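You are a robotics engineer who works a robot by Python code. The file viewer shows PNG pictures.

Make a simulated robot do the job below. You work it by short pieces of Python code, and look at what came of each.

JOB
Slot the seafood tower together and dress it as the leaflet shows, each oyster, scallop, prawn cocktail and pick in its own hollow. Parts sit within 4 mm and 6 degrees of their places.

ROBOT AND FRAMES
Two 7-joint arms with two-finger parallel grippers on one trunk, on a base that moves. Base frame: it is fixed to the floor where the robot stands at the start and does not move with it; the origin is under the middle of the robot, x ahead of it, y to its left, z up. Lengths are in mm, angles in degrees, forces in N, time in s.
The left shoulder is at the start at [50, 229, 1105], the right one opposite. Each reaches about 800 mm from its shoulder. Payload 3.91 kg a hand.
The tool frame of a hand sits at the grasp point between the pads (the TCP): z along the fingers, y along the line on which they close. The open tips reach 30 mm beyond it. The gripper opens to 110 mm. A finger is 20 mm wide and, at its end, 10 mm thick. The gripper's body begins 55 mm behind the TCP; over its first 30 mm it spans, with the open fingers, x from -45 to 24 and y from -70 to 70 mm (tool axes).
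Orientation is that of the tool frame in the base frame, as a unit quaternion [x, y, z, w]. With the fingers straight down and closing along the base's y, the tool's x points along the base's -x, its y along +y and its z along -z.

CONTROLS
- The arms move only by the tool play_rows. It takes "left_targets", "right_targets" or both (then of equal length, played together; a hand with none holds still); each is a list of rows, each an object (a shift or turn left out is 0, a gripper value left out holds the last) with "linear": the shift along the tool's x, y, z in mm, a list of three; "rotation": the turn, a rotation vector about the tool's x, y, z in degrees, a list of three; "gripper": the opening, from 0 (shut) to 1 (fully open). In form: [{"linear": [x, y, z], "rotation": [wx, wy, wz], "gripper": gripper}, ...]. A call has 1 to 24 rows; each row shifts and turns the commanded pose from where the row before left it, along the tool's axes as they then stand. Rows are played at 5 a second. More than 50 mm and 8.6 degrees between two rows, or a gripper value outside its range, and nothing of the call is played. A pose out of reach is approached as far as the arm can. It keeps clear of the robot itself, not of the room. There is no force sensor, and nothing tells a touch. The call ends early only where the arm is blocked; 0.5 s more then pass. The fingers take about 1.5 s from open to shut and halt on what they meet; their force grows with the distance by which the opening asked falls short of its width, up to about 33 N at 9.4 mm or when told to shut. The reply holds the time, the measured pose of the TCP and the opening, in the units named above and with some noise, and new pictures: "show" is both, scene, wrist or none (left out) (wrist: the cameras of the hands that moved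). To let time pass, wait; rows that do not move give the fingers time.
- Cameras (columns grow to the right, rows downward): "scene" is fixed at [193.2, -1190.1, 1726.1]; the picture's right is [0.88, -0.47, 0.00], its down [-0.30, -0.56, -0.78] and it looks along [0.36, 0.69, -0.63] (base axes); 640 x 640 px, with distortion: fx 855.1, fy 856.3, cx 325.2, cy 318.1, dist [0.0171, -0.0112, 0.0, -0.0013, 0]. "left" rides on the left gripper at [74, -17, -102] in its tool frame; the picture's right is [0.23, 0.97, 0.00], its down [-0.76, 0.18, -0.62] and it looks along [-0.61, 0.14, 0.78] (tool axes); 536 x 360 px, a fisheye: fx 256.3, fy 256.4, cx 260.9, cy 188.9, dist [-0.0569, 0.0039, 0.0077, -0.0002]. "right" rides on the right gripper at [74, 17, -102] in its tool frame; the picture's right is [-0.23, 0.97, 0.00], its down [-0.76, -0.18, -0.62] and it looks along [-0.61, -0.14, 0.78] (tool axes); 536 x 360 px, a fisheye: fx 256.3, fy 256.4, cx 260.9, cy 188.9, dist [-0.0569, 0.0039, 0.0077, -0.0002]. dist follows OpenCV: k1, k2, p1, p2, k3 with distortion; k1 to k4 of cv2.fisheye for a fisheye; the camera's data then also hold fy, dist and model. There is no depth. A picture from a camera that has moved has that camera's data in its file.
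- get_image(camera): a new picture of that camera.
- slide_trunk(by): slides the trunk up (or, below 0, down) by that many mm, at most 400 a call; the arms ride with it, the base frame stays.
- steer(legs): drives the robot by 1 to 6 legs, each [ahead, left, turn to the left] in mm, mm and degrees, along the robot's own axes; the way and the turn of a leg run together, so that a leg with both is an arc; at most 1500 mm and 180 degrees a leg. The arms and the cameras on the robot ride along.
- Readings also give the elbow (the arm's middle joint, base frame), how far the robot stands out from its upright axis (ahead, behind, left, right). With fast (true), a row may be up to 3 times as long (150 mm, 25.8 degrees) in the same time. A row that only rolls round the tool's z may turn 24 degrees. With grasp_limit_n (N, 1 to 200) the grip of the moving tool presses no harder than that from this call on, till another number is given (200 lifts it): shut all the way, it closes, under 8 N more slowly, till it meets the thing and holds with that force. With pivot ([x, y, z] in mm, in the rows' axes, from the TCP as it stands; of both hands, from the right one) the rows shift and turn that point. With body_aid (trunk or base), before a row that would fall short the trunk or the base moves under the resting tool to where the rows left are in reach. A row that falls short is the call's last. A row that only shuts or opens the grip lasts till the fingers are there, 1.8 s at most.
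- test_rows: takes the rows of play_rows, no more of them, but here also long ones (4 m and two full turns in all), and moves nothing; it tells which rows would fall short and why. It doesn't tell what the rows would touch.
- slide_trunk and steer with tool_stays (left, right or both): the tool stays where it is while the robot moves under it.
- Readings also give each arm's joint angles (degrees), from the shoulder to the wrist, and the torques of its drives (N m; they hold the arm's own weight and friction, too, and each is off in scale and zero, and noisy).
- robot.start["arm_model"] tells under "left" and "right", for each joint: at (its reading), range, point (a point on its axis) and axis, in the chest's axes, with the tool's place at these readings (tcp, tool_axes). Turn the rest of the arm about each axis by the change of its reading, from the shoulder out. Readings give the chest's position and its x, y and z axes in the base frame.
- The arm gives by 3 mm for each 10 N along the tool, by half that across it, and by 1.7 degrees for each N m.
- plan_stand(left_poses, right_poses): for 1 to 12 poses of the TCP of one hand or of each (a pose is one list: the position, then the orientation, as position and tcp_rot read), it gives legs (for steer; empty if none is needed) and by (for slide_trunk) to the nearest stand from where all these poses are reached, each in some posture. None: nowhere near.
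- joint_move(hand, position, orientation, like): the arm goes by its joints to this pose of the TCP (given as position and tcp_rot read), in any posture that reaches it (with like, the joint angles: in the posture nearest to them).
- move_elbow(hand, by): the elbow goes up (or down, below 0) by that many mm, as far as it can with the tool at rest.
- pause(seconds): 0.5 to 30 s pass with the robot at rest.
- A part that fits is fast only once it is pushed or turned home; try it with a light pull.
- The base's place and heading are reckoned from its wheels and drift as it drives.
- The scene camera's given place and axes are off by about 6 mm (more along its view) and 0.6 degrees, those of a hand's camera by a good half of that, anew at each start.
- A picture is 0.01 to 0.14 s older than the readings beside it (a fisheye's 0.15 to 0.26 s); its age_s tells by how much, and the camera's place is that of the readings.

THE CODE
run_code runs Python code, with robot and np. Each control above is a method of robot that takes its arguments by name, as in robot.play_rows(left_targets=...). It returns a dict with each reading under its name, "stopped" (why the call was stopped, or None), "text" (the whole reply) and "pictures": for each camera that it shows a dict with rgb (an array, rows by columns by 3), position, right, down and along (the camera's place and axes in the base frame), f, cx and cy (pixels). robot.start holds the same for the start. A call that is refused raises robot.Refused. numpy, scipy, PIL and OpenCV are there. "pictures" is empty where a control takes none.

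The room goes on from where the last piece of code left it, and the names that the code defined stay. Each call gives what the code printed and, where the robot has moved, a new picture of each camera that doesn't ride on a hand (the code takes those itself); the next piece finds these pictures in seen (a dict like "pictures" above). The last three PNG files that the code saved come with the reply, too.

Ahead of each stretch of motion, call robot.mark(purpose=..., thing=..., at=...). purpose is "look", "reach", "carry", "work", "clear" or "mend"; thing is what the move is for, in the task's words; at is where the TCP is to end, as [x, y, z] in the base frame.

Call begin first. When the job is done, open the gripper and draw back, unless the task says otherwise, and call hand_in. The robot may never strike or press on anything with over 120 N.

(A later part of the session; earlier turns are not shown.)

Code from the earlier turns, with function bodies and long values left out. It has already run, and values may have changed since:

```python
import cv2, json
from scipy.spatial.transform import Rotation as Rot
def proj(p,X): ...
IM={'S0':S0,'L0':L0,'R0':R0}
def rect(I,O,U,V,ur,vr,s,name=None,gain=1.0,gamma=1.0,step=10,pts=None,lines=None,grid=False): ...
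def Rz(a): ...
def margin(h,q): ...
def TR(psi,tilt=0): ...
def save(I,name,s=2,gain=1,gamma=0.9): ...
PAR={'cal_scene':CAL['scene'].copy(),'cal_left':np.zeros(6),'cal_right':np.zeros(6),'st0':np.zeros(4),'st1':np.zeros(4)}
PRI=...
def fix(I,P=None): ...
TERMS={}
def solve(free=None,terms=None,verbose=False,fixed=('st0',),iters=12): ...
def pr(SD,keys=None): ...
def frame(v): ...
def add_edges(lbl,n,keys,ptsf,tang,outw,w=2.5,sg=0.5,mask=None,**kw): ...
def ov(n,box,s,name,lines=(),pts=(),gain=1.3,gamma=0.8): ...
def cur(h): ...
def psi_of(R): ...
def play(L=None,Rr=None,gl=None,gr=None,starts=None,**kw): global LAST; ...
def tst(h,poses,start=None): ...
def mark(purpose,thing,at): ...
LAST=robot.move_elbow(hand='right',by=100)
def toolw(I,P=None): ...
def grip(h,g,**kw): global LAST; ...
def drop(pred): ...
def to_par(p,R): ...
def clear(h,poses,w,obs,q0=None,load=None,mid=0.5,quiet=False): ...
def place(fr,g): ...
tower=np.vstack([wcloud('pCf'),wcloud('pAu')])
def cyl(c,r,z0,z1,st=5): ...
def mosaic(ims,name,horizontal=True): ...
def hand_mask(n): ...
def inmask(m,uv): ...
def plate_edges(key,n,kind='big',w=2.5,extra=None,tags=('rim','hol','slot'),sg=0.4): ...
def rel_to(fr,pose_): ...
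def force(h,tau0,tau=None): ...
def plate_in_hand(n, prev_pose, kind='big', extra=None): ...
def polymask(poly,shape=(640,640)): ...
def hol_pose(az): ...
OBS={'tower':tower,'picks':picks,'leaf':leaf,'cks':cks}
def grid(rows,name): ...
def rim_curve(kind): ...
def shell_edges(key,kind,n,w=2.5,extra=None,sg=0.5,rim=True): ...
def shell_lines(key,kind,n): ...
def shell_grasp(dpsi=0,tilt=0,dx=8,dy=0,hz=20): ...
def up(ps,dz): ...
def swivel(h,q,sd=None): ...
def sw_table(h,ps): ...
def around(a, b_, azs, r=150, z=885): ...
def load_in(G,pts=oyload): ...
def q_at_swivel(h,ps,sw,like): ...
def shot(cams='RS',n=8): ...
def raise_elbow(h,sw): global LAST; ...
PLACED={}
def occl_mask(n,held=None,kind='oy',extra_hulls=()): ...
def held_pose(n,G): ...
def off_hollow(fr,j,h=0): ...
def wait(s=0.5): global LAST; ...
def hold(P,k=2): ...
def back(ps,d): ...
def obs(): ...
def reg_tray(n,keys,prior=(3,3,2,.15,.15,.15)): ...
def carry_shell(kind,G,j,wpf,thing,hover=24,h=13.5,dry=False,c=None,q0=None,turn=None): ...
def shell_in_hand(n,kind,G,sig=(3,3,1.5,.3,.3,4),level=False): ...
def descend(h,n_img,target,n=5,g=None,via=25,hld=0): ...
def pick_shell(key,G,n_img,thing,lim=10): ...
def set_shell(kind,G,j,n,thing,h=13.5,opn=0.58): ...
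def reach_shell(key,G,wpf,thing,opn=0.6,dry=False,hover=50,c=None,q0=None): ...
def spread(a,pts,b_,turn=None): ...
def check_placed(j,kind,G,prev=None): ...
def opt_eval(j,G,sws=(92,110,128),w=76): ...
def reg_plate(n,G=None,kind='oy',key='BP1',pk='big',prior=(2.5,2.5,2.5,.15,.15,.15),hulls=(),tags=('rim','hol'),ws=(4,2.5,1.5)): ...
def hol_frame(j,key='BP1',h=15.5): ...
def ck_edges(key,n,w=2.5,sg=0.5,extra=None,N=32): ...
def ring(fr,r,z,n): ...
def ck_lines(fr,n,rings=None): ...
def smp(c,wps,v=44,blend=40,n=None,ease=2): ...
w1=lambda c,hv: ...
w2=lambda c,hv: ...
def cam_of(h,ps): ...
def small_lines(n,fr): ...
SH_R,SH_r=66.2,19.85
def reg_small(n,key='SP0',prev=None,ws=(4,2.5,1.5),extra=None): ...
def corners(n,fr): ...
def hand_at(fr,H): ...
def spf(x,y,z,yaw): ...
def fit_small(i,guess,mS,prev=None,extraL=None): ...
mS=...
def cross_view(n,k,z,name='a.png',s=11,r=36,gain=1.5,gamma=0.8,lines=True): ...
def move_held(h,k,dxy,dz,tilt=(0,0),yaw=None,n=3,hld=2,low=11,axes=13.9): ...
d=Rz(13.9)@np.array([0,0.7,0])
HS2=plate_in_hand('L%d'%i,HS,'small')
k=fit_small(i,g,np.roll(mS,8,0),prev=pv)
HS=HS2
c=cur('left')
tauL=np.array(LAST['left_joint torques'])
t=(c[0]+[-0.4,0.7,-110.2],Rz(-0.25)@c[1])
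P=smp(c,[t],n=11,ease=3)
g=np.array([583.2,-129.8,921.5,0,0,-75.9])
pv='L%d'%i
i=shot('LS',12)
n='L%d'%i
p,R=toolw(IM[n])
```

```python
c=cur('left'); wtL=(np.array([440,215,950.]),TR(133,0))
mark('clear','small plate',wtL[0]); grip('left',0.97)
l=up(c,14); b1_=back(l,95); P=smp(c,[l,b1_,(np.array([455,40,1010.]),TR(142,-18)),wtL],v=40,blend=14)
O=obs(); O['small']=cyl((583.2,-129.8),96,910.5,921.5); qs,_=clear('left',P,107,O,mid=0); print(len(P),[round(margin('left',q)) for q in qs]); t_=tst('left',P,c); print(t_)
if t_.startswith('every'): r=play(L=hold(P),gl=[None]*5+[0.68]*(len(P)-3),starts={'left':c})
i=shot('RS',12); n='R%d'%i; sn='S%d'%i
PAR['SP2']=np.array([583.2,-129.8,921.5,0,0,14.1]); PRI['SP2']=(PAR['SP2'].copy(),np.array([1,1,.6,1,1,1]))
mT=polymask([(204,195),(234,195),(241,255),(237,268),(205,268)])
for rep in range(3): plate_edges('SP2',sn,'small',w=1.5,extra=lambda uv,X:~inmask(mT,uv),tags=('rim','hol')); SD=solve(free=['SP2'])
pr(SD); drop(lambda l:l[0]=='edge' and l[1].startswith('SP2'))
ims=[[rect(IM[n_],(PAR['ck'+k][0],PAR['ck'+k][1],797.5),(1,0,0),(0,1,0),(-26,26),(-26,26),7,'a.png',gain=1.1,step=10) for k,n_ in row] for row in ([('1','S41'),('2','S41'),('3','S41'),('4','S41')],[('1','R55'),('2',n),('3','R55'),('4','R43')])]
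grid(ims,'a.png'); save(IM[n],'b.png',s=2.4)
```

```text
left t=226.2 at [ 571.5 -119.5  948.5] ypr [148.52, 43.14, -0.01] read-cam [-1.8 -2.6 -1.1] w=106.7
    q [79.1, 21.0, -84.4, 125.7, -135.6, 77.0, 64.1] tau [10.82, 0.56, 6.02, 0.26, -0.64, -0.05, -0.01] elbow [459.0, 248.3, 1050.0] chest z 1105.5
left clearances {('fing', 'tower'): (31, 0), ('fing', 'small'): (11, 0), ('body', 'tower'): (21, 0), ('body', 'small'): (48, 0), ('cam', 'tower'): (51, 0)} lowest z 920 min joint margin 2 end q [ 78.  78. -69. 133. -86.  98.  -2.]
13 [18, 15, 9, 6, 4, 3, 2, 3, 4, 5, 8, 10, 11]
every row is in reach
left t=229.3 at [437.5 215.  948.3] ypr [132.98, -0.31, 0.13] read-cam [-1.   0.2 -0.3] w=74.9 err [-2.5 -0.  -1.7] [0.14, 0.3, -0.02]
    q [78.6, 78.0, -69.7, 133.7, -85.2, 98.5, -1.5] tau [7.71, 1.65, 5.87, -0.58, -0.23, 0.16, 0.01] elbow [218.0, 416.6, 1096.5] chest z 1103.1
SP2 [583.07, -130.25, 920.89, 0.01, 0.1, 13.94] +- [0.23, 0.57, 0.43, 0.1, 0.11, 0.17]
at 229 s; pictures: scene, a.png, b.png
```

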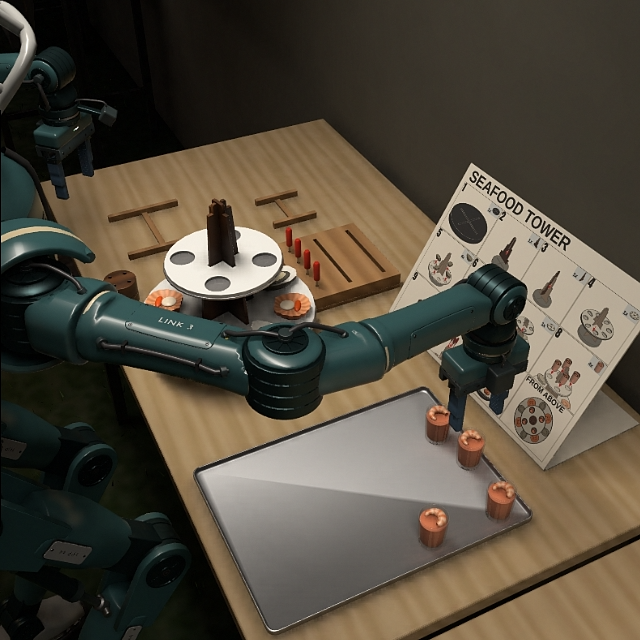

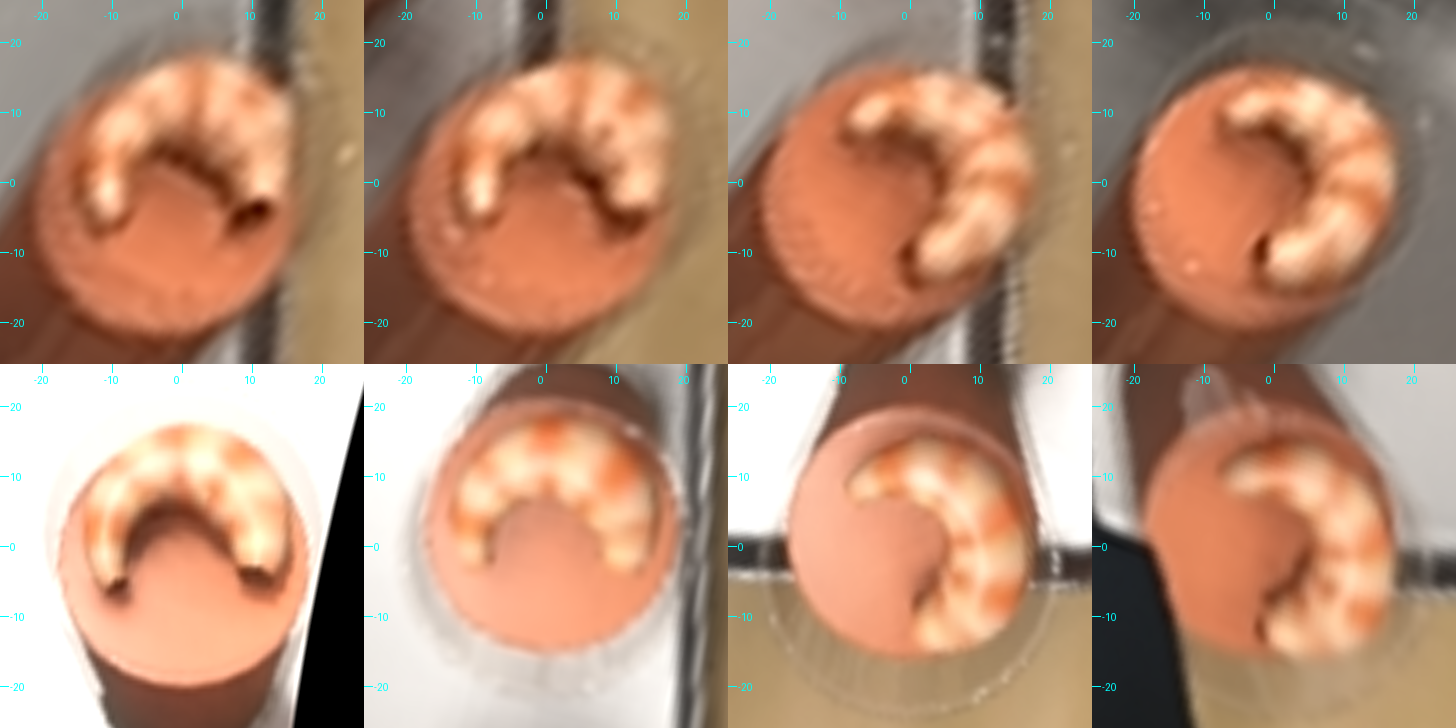

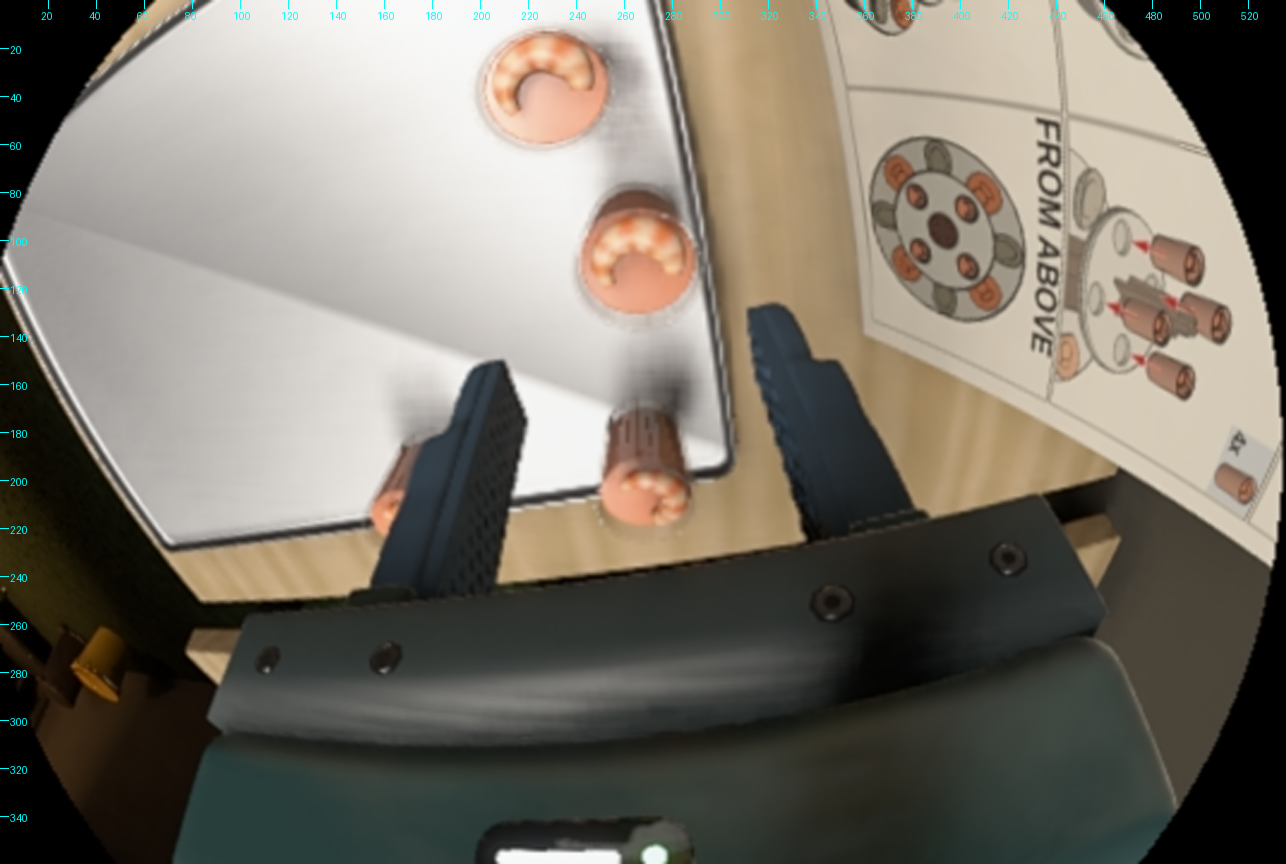

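```python
OBS['small']=cyl(PAR['SP2'][:2],96,910,920.9)
for k,hd in (('1',94),('2',89),('3',25),('4',13)): PAR['ck'+k][2]=793.8; PAR['ck'+k][5]=hd
CKL=list('1234'); CKP={}
def ck_frame(j,h=38.6):
    p,R=frame(PAR['SP2']); return (p+R@Rz(45+90*j)@np.array([SH_R,0,0])+[0,0,h],Rz(14))
def ck_grasp(az_place,tilt=0,hz=21):
    # hz: TCP above the sauce surface
    R=Rz(-14)@TR(az_place-180,tilt); return (np.array([0,0,0.])-R[:,2]*hz,R)
def obs2(skip=None):
    O={k:v for k,v in obs().items() if k!='cks'}
    for k in CKL:
        if k!=skip: O['ck'+k]=cyl(PAR['ck'+k][:2],20.5,751,803)
    for j,fr in CKP.items(): O['c%d'%j]=cyl(fr[0][:2],20.5,917,969)
    return O
glass=np.vstack([cyl((0,0),20.3,0,8),cyl((0,0),17.5,-42,-30),cyl((0,0),19,-25,-5)])
def ck_paths(k,j,G,via_go,via_carry,c,first=False):
    pk=place(frame(PAR['ck'+k]),G); pl=place(ck_frame(j),G); hv=up(pk,45)
    if first: P1=smp(c,[hv],v=30)
    else:
        l=up(c,50); P1=smp(c,[l]+spread(l,via_go,up(hv,25))+[hv],v=44)
    return pk,pl,P1
def ck_carry_path(c,pl,via):
    l=up(c,75); hv=up(pl,20); return smp(c,[l]+spread(l,via,up(hv,12))+[hv],v=36,blend=45,ease=3)
CPLAN=[('2',0,ck_grasp(45,6),[],[(715,-330,975),(685,-160,1015),(660,-95,1015)]),
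       ('3',1,ck_grasp(135,6),[(665,-110,1035),(700,-250,1010)],[(620,-380,975),(520,-215,1015),(492,-140,1015)]),
       ('4',2,ck_grasp(59,0),[(490,-140,1040),(520,-230,1030),(600,-430,950)],[(590,-400,975),(545,-250,1015)]),
       ('1',3,ck_grasp(-31,6),[(570,-270,1030),(680,-400,950)],[(710,-310,985),(665,-195,1015)])]
c=cur('right'); q=np.array(LAST['right_joint angles']); keep=list(CKL)
for ii,(k,j,G,vg,vc) in enumerate(CPLAN):
    pk,pl,P1=ck_paths(k,j,G,vg,vc,c,first=ii==0); print('--',k,j,'pick camera az',round(psi_of(pk[1])[0]+180),len(P1))
    qs,_=clear('right',P1+[pk],58,obs2(k),q0=q,mid=0); CKL.remove(k); P2=ck_carry_path(pk,pl,vc); print(len(P2))
    qs,_=clear('right',P2+[pl],52,obs2(),q0=qs[-1],mid=0,load=(glass-G[0])@G[1]); q=qs[-1]; c=pl; CKP[j]=ck_frame(j)
CKL[:]=keep; CKP.clear()
```

```text
-- 2 0 pick camera az 120 8
right clearances {('fing', 'ck1'): (30, 8), ('fing', 'ck3'): (48, 8)} lowest z 784 min joint margin 29 end q [  80.   61.  -95.   63.  -94.   75. -106.]
21
right clearances {('fing', 'ck1'): (30, 0), ('fing', 'ck3'): (50, 0), ('load', 'ck1'): (24, 0), ('load', 'ck3'): (58, 0), ('fing', 'small'): (29, 21), ('load', 'small'): (4, 21), ('fing', 'tower'): (29, 16), ('body', 'tower'): (20, 21), ('load', 'tower'): (29, 18)} lowest z 793 min joint margin 11 end q [ 98.  14. -88.  87. -79.  99.  38.]
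-- 3 1 pick camera az 146 19
right clearances {('fing', 'tower'): (25, 3), ('fing', 'small'): (42, 0), ('fing', 'c0'): (9, 0), ('body', 'tower'): (31, 0)} lowest z 784 min joint margin 9 end q [  78.   67.  -92.   53.  -89.   71. -149.]
24
right clearances {('fing', 'small'): (29, 24), ('load', 'small'): (3, 24), ('body', 'tower'): (20, 24), ('fing', 'tower'): (24, 19), ('load', 'tower'): (30, 24), ('fing', 'c0'): (34, 24), ('load', 'c0'): (53, 24)} lowest z 793 min joint margin 13 end q [101.  18. -88. 114. -81.  96. -30.]
-- 4 2 pick camera az 58 18
right clearances {('fing', 'tower'): (28, 3), ('fing', 'small'): (43, 0), ('fing', 'c0'): (35, 0), ('fing', 'c1'): (9, 0), ('body', 'tower'): (31, 0)} lowest z 785 min joint margin 13 end q [  82.   85. -100.   79.  -87.   73.  -54.]
20
right clearances {('load', 'small'): (3, 20), ('fing', 'tower'): (38, 20), ('fing', 'c1'): (40, 20), ('load', 'tower'): (30, 20), ('fing', 'small'): (30, 20), ('body', 'tower'): (34, 20), ('load', 'c1'): (53, 20), ('cam', 'tower'): (46, 20)} lowest z 793 min joint margin 15 end q [100.  40. -87. 122. -79.  94.  34.]
-- 1 3 pick camera az 49 14
right clearances {('fing', 'tower'): (39, 0), ('fing', 'small'): (43, 0), ('fing', 'c1'): (42, 0), ('fing', 'c2'): (9, 0), ('body', 'tower'): (40, 0), ('cam', 'tower'): (59, 0)} lowest z 784 min joint margin 13 end q [ 81.  55. -95.  65. -92.  82. -29.]
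17
right clearances {('load', 'small'): (4, 17), ('fing', 'small'): (29, 17), ('fing', 'tower'): (36, 17), ('fing', 'c0'): (42, 17), ('fing', 'c2'): (42, 17), ('body', 'tower'): (22, 17), ('load', 'tower'): (29, 17), ('load', 'c0'): (53, 17), ('load', 'c2'): (53, 17)} lowest z 793 min joint margin 13 end q [ 98.  34. -88.  98. -77.  93. 105.]
at 229 s; pictures: none, as the robot has not moved
```

```python
def reg_cks(n,keys):
    PRI['dp_'+n]=(np.zeros(6),np.array([3,3,1.5,.15,.15,.15]))
    for rep in range(4):
        c_=[ck_edges2('ck'+k,n,w=(5,3,2,1.5)[rep]) for k in keys]; SD=solve(free=['dp_'+n])
    drop(lambda l:l[0]=='edge' and l[2]==n); print(n,c_,end=' '); pr(SD)
def ck_edges2(key,n,w=2.5,sg=0.5,extra=None,N=48):
    # edge of the sauce surface, leaving out where the prawn covers it
    an=np.radians(np.arange(N)*360/N); D=np.stack([np.cos(an),np.sin(an),0*an],1); T=np.stack([-np.sin(an),np.cos(an),0*an],1); p,R=frame(PAR[key]); hm=hand_mask(n); F=fix(IM[n])
    pm=np.zeros(hm.shape,np.uint8); a2=np.radians(np.linspace(-100,100,15)); C=p+np.stack([10.5*np.cos(a2),10.5*np.sin(a2),0*a2+4],1)@R.T
    for X in C:
        uv=proj(F,X)[0]; cv2.circle(pm,(int(round(uv[0])),int(round(uv[1]))),int(round(6.0*F['f']/np.linalg.norm(X-F['position']))),1,-1)
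    def pts(P):
        p,R=frame(P[key]); return p+(D*P['ckdim'][0])@R.T
    I=IM[n]
    if 'red' not in I:
        a=np.asarray(I['rgb'],np.float32); v=np.clip((a[...,0]-a[...,2])*1.5,0,255); I['red']=np.stack([v,v,v],-1)
    if 'spl_red' not in I:
        from scipy.ndimage import spline_filter
        I['spl_red']=[spline_filter(np.asarray(I['red'][...,0],float))]*3
    old=I.get('spl'); I['spl']=I['spl_red']
    c_=int(add_edges(key,n,[key,'ckdim'],pts,T@R.T,D@R.T,w=w,sg=sg,mask=lambda uv,X:~inmask(hm,uv)&~inmask(pm,uv)&(True if extra is None else extra(uv,X)),pol=-1,mode='max',thr=5))
    if old is None: del I['spl']
    else: I['spl']=old
    return c_
def ck_in_hand(n,G,level=False,sz=0.7):
    p,R=toolw(IM[n]); Rs=R@G[1].T; k='CK'+n; PAR[k]=to_par(p-Rs@G[0],Rs)
    if level: PAR[k][3:5]=0
    PRI[k]=(PAR[k].copy(),np.array([3,3,sz,.2,.2,.01]))
    for rep in range(3): c_=ck_edges2(k,n,w=(5,3,1.5)[rep]); solve(free=[k])
    res=np.concatenate([f(PAR) for l,(ks,f) in TERMS.items() if k in ks]); drop(lambda l:k in TERMS[l][0])
    print(n,c_,'rms %.2f'%(0.5*np.sqrt((res**2).mean())),'glass',PAR[k].round(1).tolist(),'moved',(PAR[k]-PRI[k][0]).round(1).tolist()); return rel_to(frame(PAR[k]),(p,R)),k
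CKR=[(18.4,0),(20.3,7.7),(17.3,-42.3)]
def ck_fetch(idx,first=False):
    k,j,G,vg,vc=CPLAN[idx]; c=cur('right'); pk,pl,P1=ck_paths(k,j,G,vg,vc,c,first)
    mark('reach','prawn cocktail',pk[0]); r=play(Rr=hold(P1),gr=[None]*(0 if first else 3)+[0.53]*(len(P1)+2),starts={'right':c})
    if r['stopped']: return None
    i=shot(); n='R%d'%i; reg_cks(n,CKL); a=ov(n,(130,0,400,230),3,'a.png',lines=sum([ck_lines('ck'+x,n,CKR) for x in CKL],[]),gain=1,gamma=1.1)
    if np.abs(PAR['dp_'+n][:3]).max()>4.5: print('odd fit'); return None
    r=descend('right',n,pk,n=4,via=25)
    if r['stopped']: return None
    grip('right',0,grasp_limit_n=9); CKL.remove(k)
    i=shot(); n='R%d'%i; G2,kk=ck_in_hand(n,G,level=True); b_=ov(n,(130,0,400,230),3,'a.png',lines=ck_lines(kk,n,CKR),gain=1,gamma=1.1); mosaic([a,b_],'a.png')
    if not 35<LAST['right_gripper_width']<43: print('odd width'); return None
    return G2
def reg_sp(n,G,ws=(4,2.5,1.5),prev=None):
    F=fix(IM[n]); hulls=[fr[0]+glass@fr[1].T for fr in CKP.values()]
    if G is not None: hp=held_pose(n,G); hulls.append(hp[0]+glass@hp[1].T)
    keep=dict(PLACED); PLACED.clear(); tw=tower
    m=np.zeros(IM[n]['rgb'].shape[:2],np.uint8)
    for X in hulls+[tower[(tower[:,2]>=z0)&(tower[:,2]<=z1)] for z0,z1 in ((918,975),(970,1030))]:
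        X=X[((X-F['position'])@F['R'])[:,2]>10]
        if len(X)>3: cv2.fillConvexPoly(m,cv2.convexHull(np.clip(proj(F,X),-3000,3000).astype(np.int32)),1)
    m=cv2.dilate(m,np.ones((7,7),np.uint8)); PLACED.update(keep); PRI['dp_'+n]=(np.zeros(6),np.array([2.5,2.5,2.5,.15,.15,.15]))
    for rep in range(3):
        c_=[int(x) for x in plate_edges('SP2',n,'small',w=ws[rep],extra=lambda uv,X:~inmask(m,uv),tags=('rim','hol'),sg=0.5)]; SD=solve(free=['dp_'+n],verbose=rep==2)
    drop(lambda l:l[0]=='edge' and l[2]==n); print(n,c_,end=' '); pr(SD)
def ck_off(fr,j):
    a,A=ck_frame(j,0); Q=Rz(PAR['SP2'][5]+45+90*j); d=Q.T@(fr[0]-a); print('  hollow',j,'offset (radial, across, sauce above plate)',d.round(1).tolist(),'tilt/yaw',to_par(*fr)[3:].round(1).tolist()); return d
def ck_carry(idx,G):
    k,j,_,vg,vc=CPLAN[idx]; c=cur('right'); pl=place(ck_frame(j),G); P=ck_carry_path(c,pl,vc)
    clear('right',P+[pl],52,obs2(),mid=0,load=(glass-G[0])@G[1])
    mark('carry','prawn cocktail',pl[0]); r=play(Rr=hold(P),starts={'right':c})
    if r['stopped']: return None
    i=shot(); n='R%d'%i; G2,kk=ck_in_hand(n,G,sz=0.3); reg_sp(n,G2); hp=held_pose(n,G2); ck_off(hp,j)
    ov(n,(60,0,480,250),3,'b.png',lines=ck_lines(hp,n,CKR)+small_lines(n,frame(PAR['SP2'])),gain=1,gamma=1.3)
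    sn='S%d'%i; ov(sn,(150,170,300,310),6,'c.png',lines=ck_lines(hp,sn,CKR),gain=1.1,gamma=0.9)
    return G2,n
G=ck_fetch(0,first=True)
res=ck_carry(0,G) if G is not None else None
```

```text
right t=231.4 at [ 778.8 -551.3  859.5] ypr [-60.13, -6.05, 0.01] read-cam [-0.9  2.   1.3] w=58.0 err [ 1.7  0.8 -0.2] [-0.04, -0.03, -0.13]
    q [85.1, 62.2, -92.7, 65.2, -95.1, 81.0, -105.9] tau [9.61, -0.48, 3.82, -0.03, 0.04, 0.09, 0.12] elbow [468.2, -574.9, 1090.7] chest z 1103.1
R96 [41, 26, 1, 35] dp_R96 [-1.22, -1.84, 0.18, -0.04, 0.07, 0.04] +- [0.14, 0.15, 0.22, 0.12, 0.1, 0.05]
right t=232.8 at [ 779.  -548.4  817.5] ypr [-59.52, -6.07, -0.03] read-cam [-0.8  0.8  1.8] w=58.0 err [-0.2  0.6  1.8] [-0.13, 0.21, 0.22]
    q [80.2, 60.7, -93.3, 63.3, -95.0, 75.6, -106.2] tau [9.14, 0.25, 3.58, 0.29, -0.04, -0.11, 0.08] elbow [473.9, -574.6, 1076.2] chest z 1103.1
right t=234.8 at [ 779.  -548.6  817.4] ypr [-59.52, -6.06, -0.04] read-cam [-0.8  0.9  1.8] w=40.9
    q [80.2, 60.7, -93.3, 63.2, -95.0, 75.6, -106.2] tau [9.42, -0.32, 3.55, 0.06, -0.05, 0.01, 0.1] elbow [471.2, -571.3, 1070.8] chest z 1103.1
R97 16 rms 0.49 glass [779.0, -551.4, 795.9, 0.0, 0.0, 89.2] moved [-0.1, 0.5, 0.6, 0.0, 0.0, -0.0]
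right clearances {('fing', 'ck1'): (29, 0), ('fing', 'ck3'): (53, 0), ('load', 'ck1'): (21, 0), ('fing', 'small'): (28, 21), ('load', 'small'): (4, 21), ('fing', 'tower'): (29, 16), ('body', 'tower'): (19, 21), ('load', 'tower'): (30, 21)} lowest z 795 min joint margin 10 end q [ 97.  15. -87.  87. -80. 100.  39.]
right t=239.5 at [621.2 -72.1 998.9] ypr [-135.01, -6.0, -0.34] read-cam [-1.5  0.5  1.1] w=40.9 err [ 2.9  0.1 -0.8] [0.12, 0.15, -0.04]
    q [100.9, 14.1, -89.2, 85.4, -75.9, 98.8, 37.5] tau [11.06, -0.63, 4.4, -0.67, 0.19, 0.22, 0.05] elbow [569.0, -346.9, 1163.3] chest z 1104.1
R98 14 rms 0.40 glass [620.6, -74.1, 977.7, 0.1, 0.3, 13.7] moved [0.1, -0.0, 0.1, -0.1, 0.0, 0.0]
R98 [35, 17] dp_R98 [0.91, 0.48, -0.59, -0.01, -0.13, -0.07] +- [0.24, 0.22, 0.34, 0.13, 0.12, 0.12]
  hollow 0 offset (radial, across, sauce above plate) [2.2, -3.7, 56.3] tilt/yaw [0.1, 0.2, 13.6]
at 240 s; pictures: scene, a.png, b.png, c.png
```

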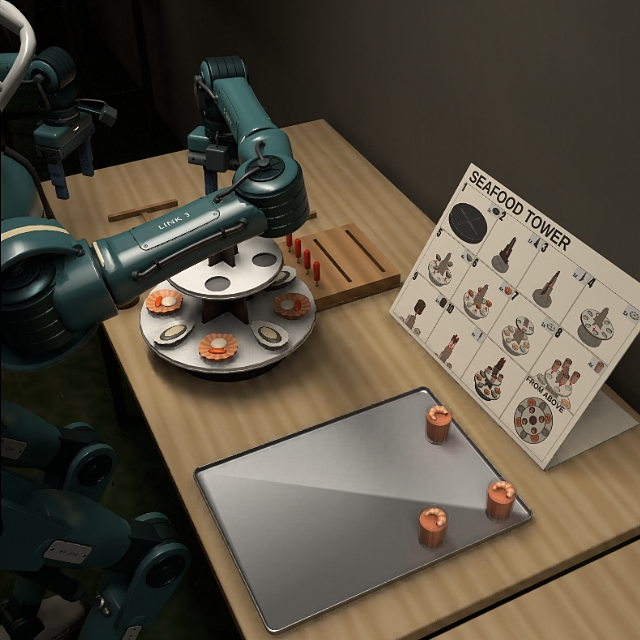

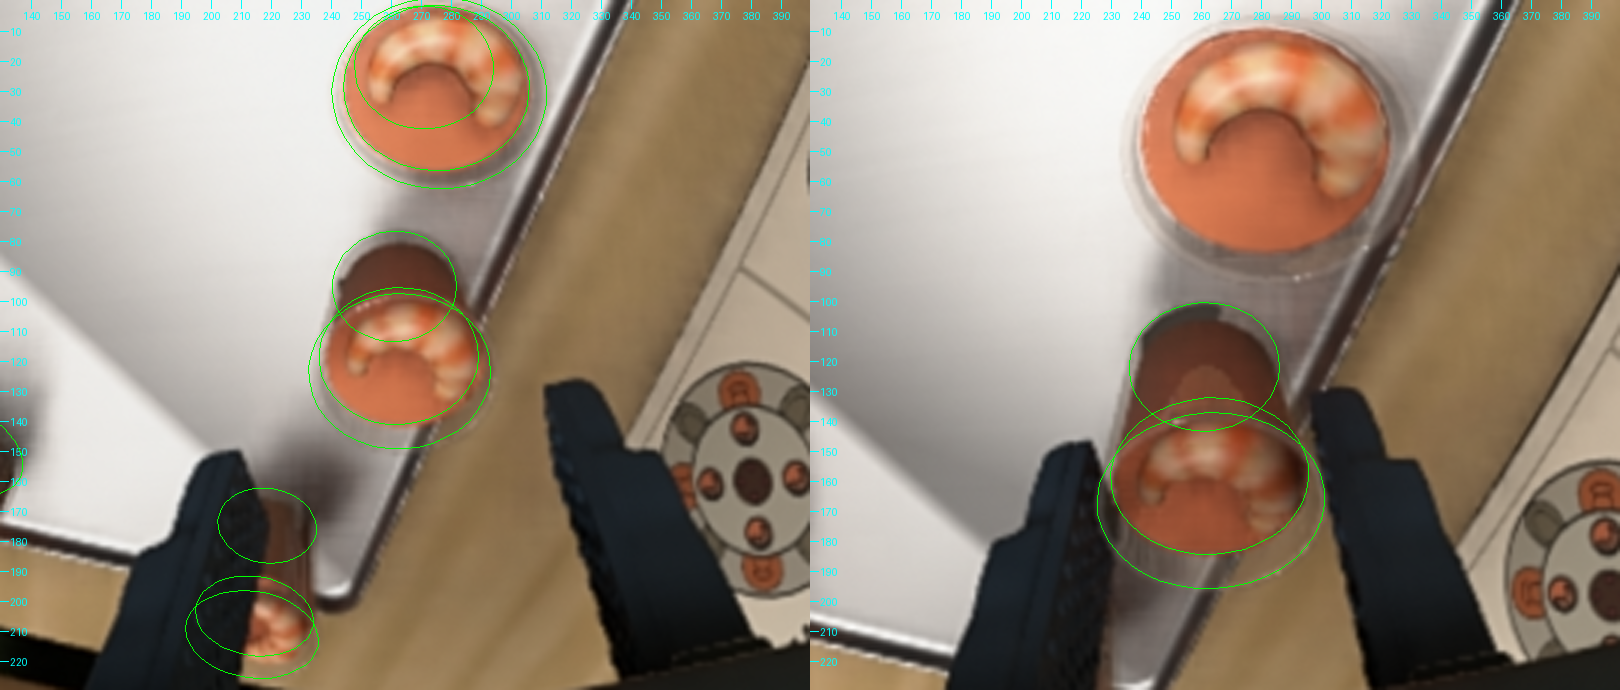

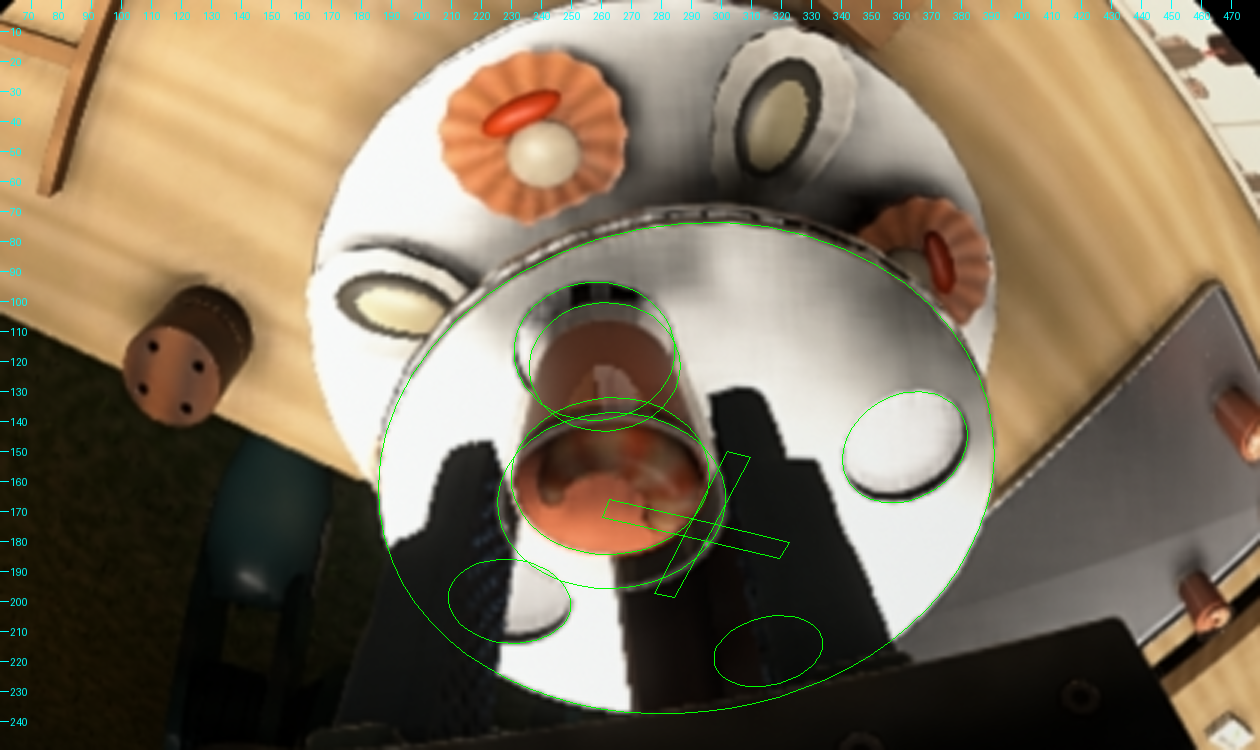

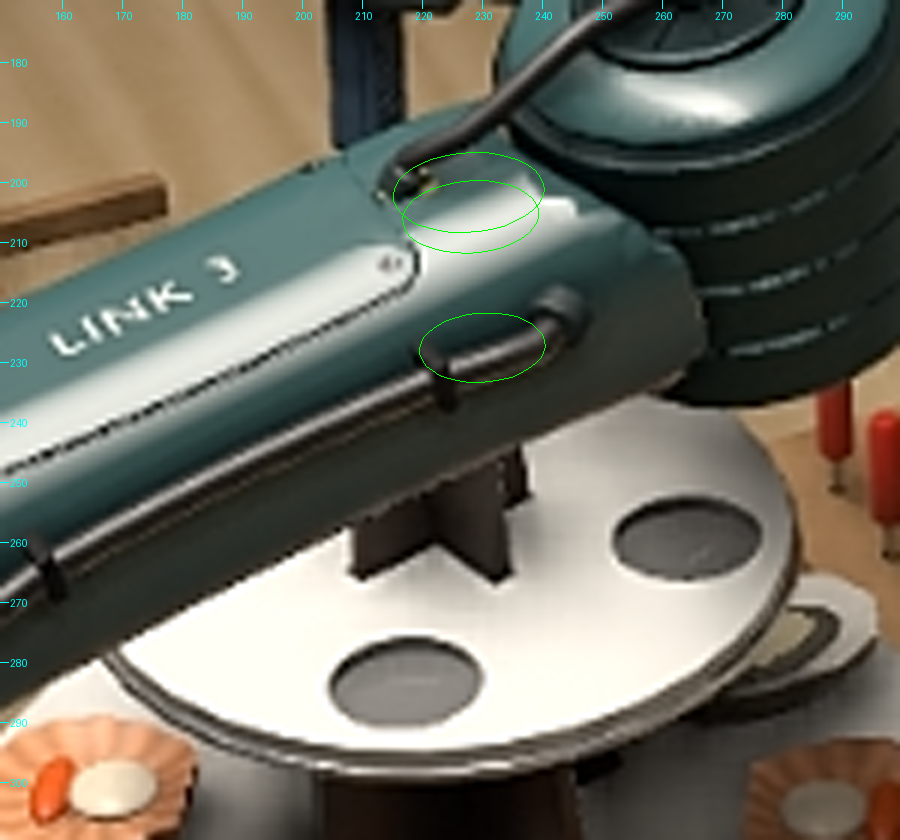

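```python
def ck_set(idx,G,n,herr=(0,0,0),h=38.5):
    j=CPLAN[idx][1]; pl=place(ck_frame(j,h),G); pl=(pl[0]+0.45*np.array([herr[0],herr[1],0]),pl[1]); mark('carry','prawn cocktail',pl[0])
    r=descend('right',n,pl,n=4,via=10,hld=2)
    if r['stopped']: return False
    n0=n; i=shot(); n='R%d'%i; G3,kk=ck_in_hand(n,G,sz=0.3); PAR['dp_'+n]=PAR['dp_'+n0].copy(); reg_sp(n,G3); hp=held_pose(n,G3); d=ck_off(hp,j)
    ov(n,(100,0,440,250),3.5,'c.png',lines=ck_lines(hp,n,CKR)+small_lines(n,frame(PAR['SP2'])),gain=1,gamma=1.3)
    globals()['GH']=(G3,n)
    if np.hypot(d[0],d[1])>1.9 or abs(d[2]-h)>1.7: print('not letting go'); return False
    return ck_release(idx,G3,n)
def ck_release(idx,G3,n):
    j=CPLAN[idx][1]; mark('clear','prawn cocktail',cur('right')[0]+[0,0,50]); grip('right',0.48); wait(0.5)
    n0=n; i=shot(); n='R%d'%i; pv,Rv=toolw(IM[n0]); p,R=toolw(IM[n]); PAR['dp_'+n]=PAR['dp_'+n]+np.r_[pv-p,Rot.from_matrix(Rv@R.T).as_rotvec(degrees=True)]
    G4,kk=ck_in_hand(n,G3,sz=1.0); reg_sp(n,G4,ws=(2,1.5,1.5)); hp=held_pose(n,G4); ck_off(hp,j); CKP[j]=hp
    ov(n,(100,0,440,250),3.5,'c.png',lines=ck_lines(hp,n,CKR)+small_lines(n,frame(PAR['SP2'])),gain=1,gamma=1.3); return True
ok=ck_set(0,res[0],res[1],herr=(2.9,0.1))
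```

```text
right t=240.8 at [617.  -71.6 982.6] ypr [-134.63, -5.79, 0.12] read-cam [ 1.   0.9 -0.2] w=40.9 err [-1.2  0.4  1.6] [-0.15, -0.29, 0.02]
    q [100.6, 14.1, -91.2, 87.0, -76.4, 96.5, 37.9] tau [9.97, -1.75, 3.68, -0.43, 0.26, -0.06, 0.08] elbow [570.5, -348.5, 1158.6] chest z 1102.9
R99 13 rms 0.27 glass [616.3, -73.9, 961.4, -0.2, -0.1, 14.1] moved [-0.2, -0.3, -0.1, 0.0, -0.0, 0.0]
R99 [26, 16] dp_R99 [1.44, 1.13, -0.65, -0.11, 0.04, -0.01] +- [0.25, 0.2, 0.33, 0.13, 0.12, 0.13]
  hollow 0 offset (radial, across, sauce above plate) [0.9, -0.0, 39.9] tilt/yaw [-0.3, -0.1, 14.1]
right t=241.4 at [616.7 -71.1 980.2] ypr [-134.71, -5.77, 0.23] read-cam [-0.1  1.5  2.1] w=52.9
    q [100.4, 14.2, -91.4, 87.1, -76.6, 96.4, 38.0] tau [10.96, -0.69, 4.18, -0.26, 0.09, 0.09, 0.11] elbow [572.2, -348.0, 1157.3] chest z 1102.8
R100 25 rms 0.33 glass [616.7, -73.7, 961.5, -0.3, -0.1, 14.1] moved [-1.0, -0.9, 0.8, -0.0, -0.0, -0.0]
R100 [26, 16] dp_R100 [1.93, 0.79, 0.02, 0.06, 0.04, 0.05] +- [0.25, 0.2, 0.31, 0.13, 0.11, 0.13]
  hollow 0 offset (radial, across, sauce above plate) [-0.2, 0.2, 39.2] tilt/yaw [-0.2, -0.2, 14.0]
at 242 s; pictures: scene, c.png
```

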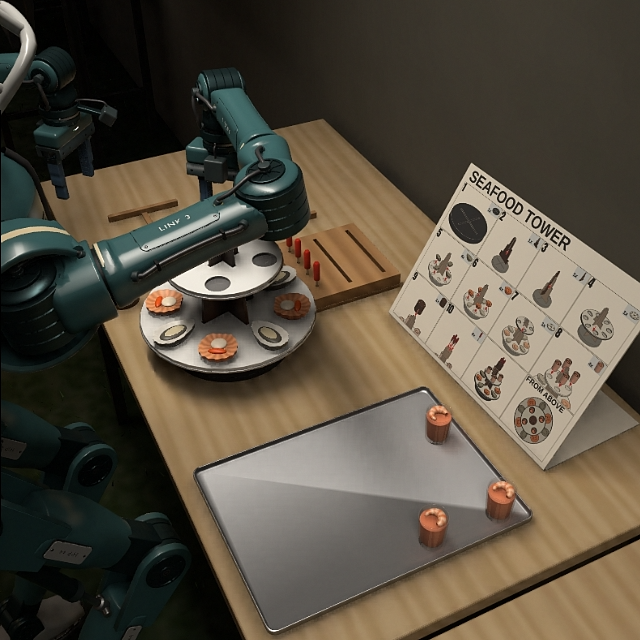

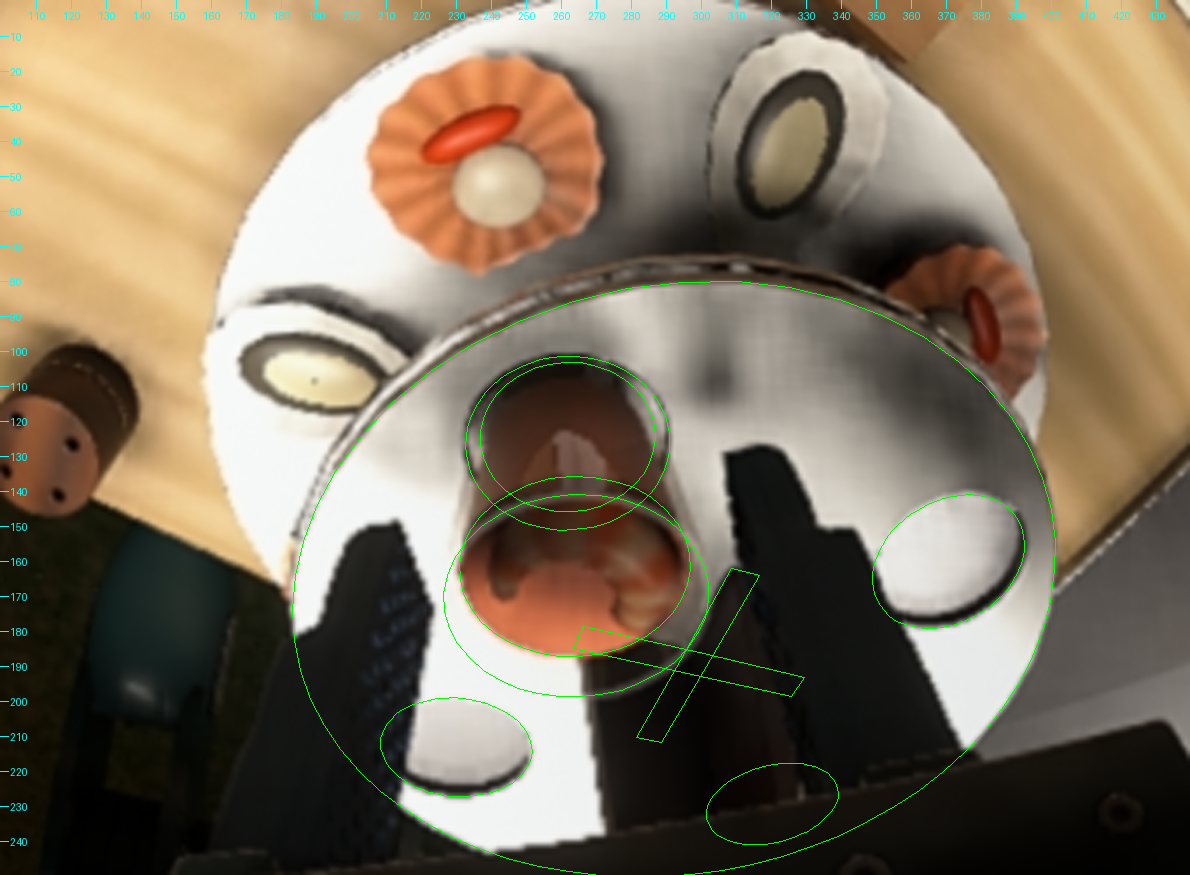

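```python
_ck_carry=ck_carry
def ck_cycle(idx):
    G=ck_fetch(idx)
    if G is None: return False
    pl=place(ck_frame(CPLAN[idx][1]),G); res=_ck_carry(idx,G)
    if res is None: return False
    herr=cur('right')[0]-up(pl,20)[0]
    if np.abs(PAR['dp_'+res[1]][:3]).max()>4.5: print('odd fit'); globals()['GH']=res; return False
    return ck_set(idx,res[0],res[1],herr=herr,h=39.3)
ok=ck_cycle(1)
```

```text
right t=246.2 at [ 758.8 -649.8  858.9] ypr [-33.79, -5.9, 0.09] read-cam [-1. -1.  1.] w=58.6 err [-0.3 -0.1 -0.8] [0.12, 0.03, 0.22]
    q [85.6, 68.6, -95.5, 55.4, -88.9, 76.1, -148.9] tau [8.32, -0.31, 3.24, 0.1, -0.11, -0.11, 0.13] elbow [440.3, -599.5, 1093.4] chest z 1105.6
R101 [13, 35, 35] dp_R101 [-2.28, -3.68, -0.34, 0.04, -0.24, -0.28] +- [0.16, 0.17, 0.2, 0.11, 0.12, 0.05]
right t=247.5 at [ 761.6 -645.   817.4] ypr [-33.91, -5.92, 0.08] read-cam [0.8 0.5 1.4] w=58.6 err [-0.9 -0.3  1.3] [0.14, -0.09, -0.48]
    q [80.1, 66.1, -95.8, 52.9, -87.3, 70.7, -148.9] tau [8.45, 0.4, 3.12, -0.41, -0.03, -0.15, 0.08] elbow [452.6, -592.9, 1081.1] chest z 1105.6
right t=249.2 at [ 761.4 -644.7  817.7] ypr [-33.73, -5.95, -0.54] read-cam [1.1 0.1 0.9] w=40.7
    q [80.2, 65.9, -96.0, 52.9, -87.7, 70.9, -148.6] tau [8.55, 0.23, 3.12, -0.3, 0.04, -0.07, 0.1] elbow [449.4, -590.1, 1079.5] chest z 1105.6
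R102 19 rms 0.22 glass [761.5, -646.9, 796.3, -0.0, 0.0, 24.9] moved [-0.3, 0.5, 0.5, -0.0, 0.0, 0.0]
right clearances {('fing', 'small'): (28, 24), ('load', 'small'): (3, 24), ('body', 'tower'): (19, 24), ('fing', 'tower'): (25, 19), ('load', 'tower'): (30, 24), ('fing', 'c0'): (33, 24), ('load', 'c0'): (53, 24)} lowest z 795 min joint margin 15 end q [103.  18. -90. 113. -80.  94. -30.]
right t=255.1 at [ 525.8  -96.1 1001.1] ypr [-44.83, -5.71, -0.58] read-cam [0.5 0.6 1.3] w=40.7 err [ 0.5 -1.1  1.1] [0.11, 0.07, 0.11]
    q [106.5, 18.8, -89.3, 112.1, -75.9, 94.8, -31.7] tau [8.98, -1.08, 3.98, -0.87, -0.07, 0.07, 0.09] elbow [565.4, -374.5, 1189.0] chest z 1101.9
R103 21 rms 0.29 glass [527.4, -97.8, 979.9, 0.2, 0.2, 13.8] moved [0.2, -0.2, -0.1, 0.0, -0.0, -0.0]
R103 [30, 9] dp_R103 [1.32, -0.14, 0.2, 0.04, 0.01, 0.12] +- [0.23, 0.22, 0.39, 0.12, 0.14, 0.12]
  hollow 1 offset (radial, across, sauce above plate) [-3.0, 0.3, 59.1] tilt/yaw [0.2, 0.2, 13.9]
right t=256.4 at [524.2 -95.9 982.4] ypr [-44.94, -6.28, -0.43] read-cam [-1.1  1.  -0. ] w=40.7 err [ 0.6 -1.1  1.1] [-0.14, -0.26, -0.17]
    q [104.8, 18.2, -91.1, 113.3, -78.4, 93.3, -30.2] tau [8.47, -1.46, 3.35, -0.72, 0.09, 0.06, 0.1] elbow [564.5, -371.9, 1176.9] chest z 1102.0
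R104 21 rms 0.34 glass [526.0, -97.7, 961.2, -0.2, -0.3, 13.7] moved [0.0, 0.0, -0.0, 0.0, -0.0, 0.0]
R104 [26, 7] dp_R104 [0.17, 1.21, -0.21, 0.09, -0.0, -0.02] +- [0.2, 0.24, 0.35, 0.13, 0.14, 0.14]
  hollow 1 offset (radial, across, sauce above plate) [0.0, 0.4, 40.0] tilt/yaw [-0.1, -0.3, 13.7]
right t=257.0 at [523.6 -96.6 980.5] ypr [-44.41, -6.12, -0.5] read-cam [0.  1.4 1.6] w=52.6
    q [104.7, 18.2, -91.2, 113.4, -78.6, 93.2, -30.6] tau [8.94, -0.62, 4.01, -0.59, -0.02, 0.1, 0.12] elbow [564.7, -369.0, 1177.6] chest z 1101.9
R105 33 rms 0.40 glass [526.8, -97.2, 961.0, -0.2, -0.3, 13.7] moved [0.6, -0.7, 0.0, -0.1, -0.0, -0.0]
R105 [25, 10] dp_R105 [0.75, 1.98, 0.61, 0.07, -0.01, -0.03] +- [0.21, 0.23, 0.33, 0.12, 0.14, 0.14]
  hollow 1 offset (radial, across, sauce above plate) [-0.8, 0.7, 39.0] tilt/yaw [-0.1, -0.1, 14.2]
at 258 s; pictures: scene, a.png, b.png, c.png
```

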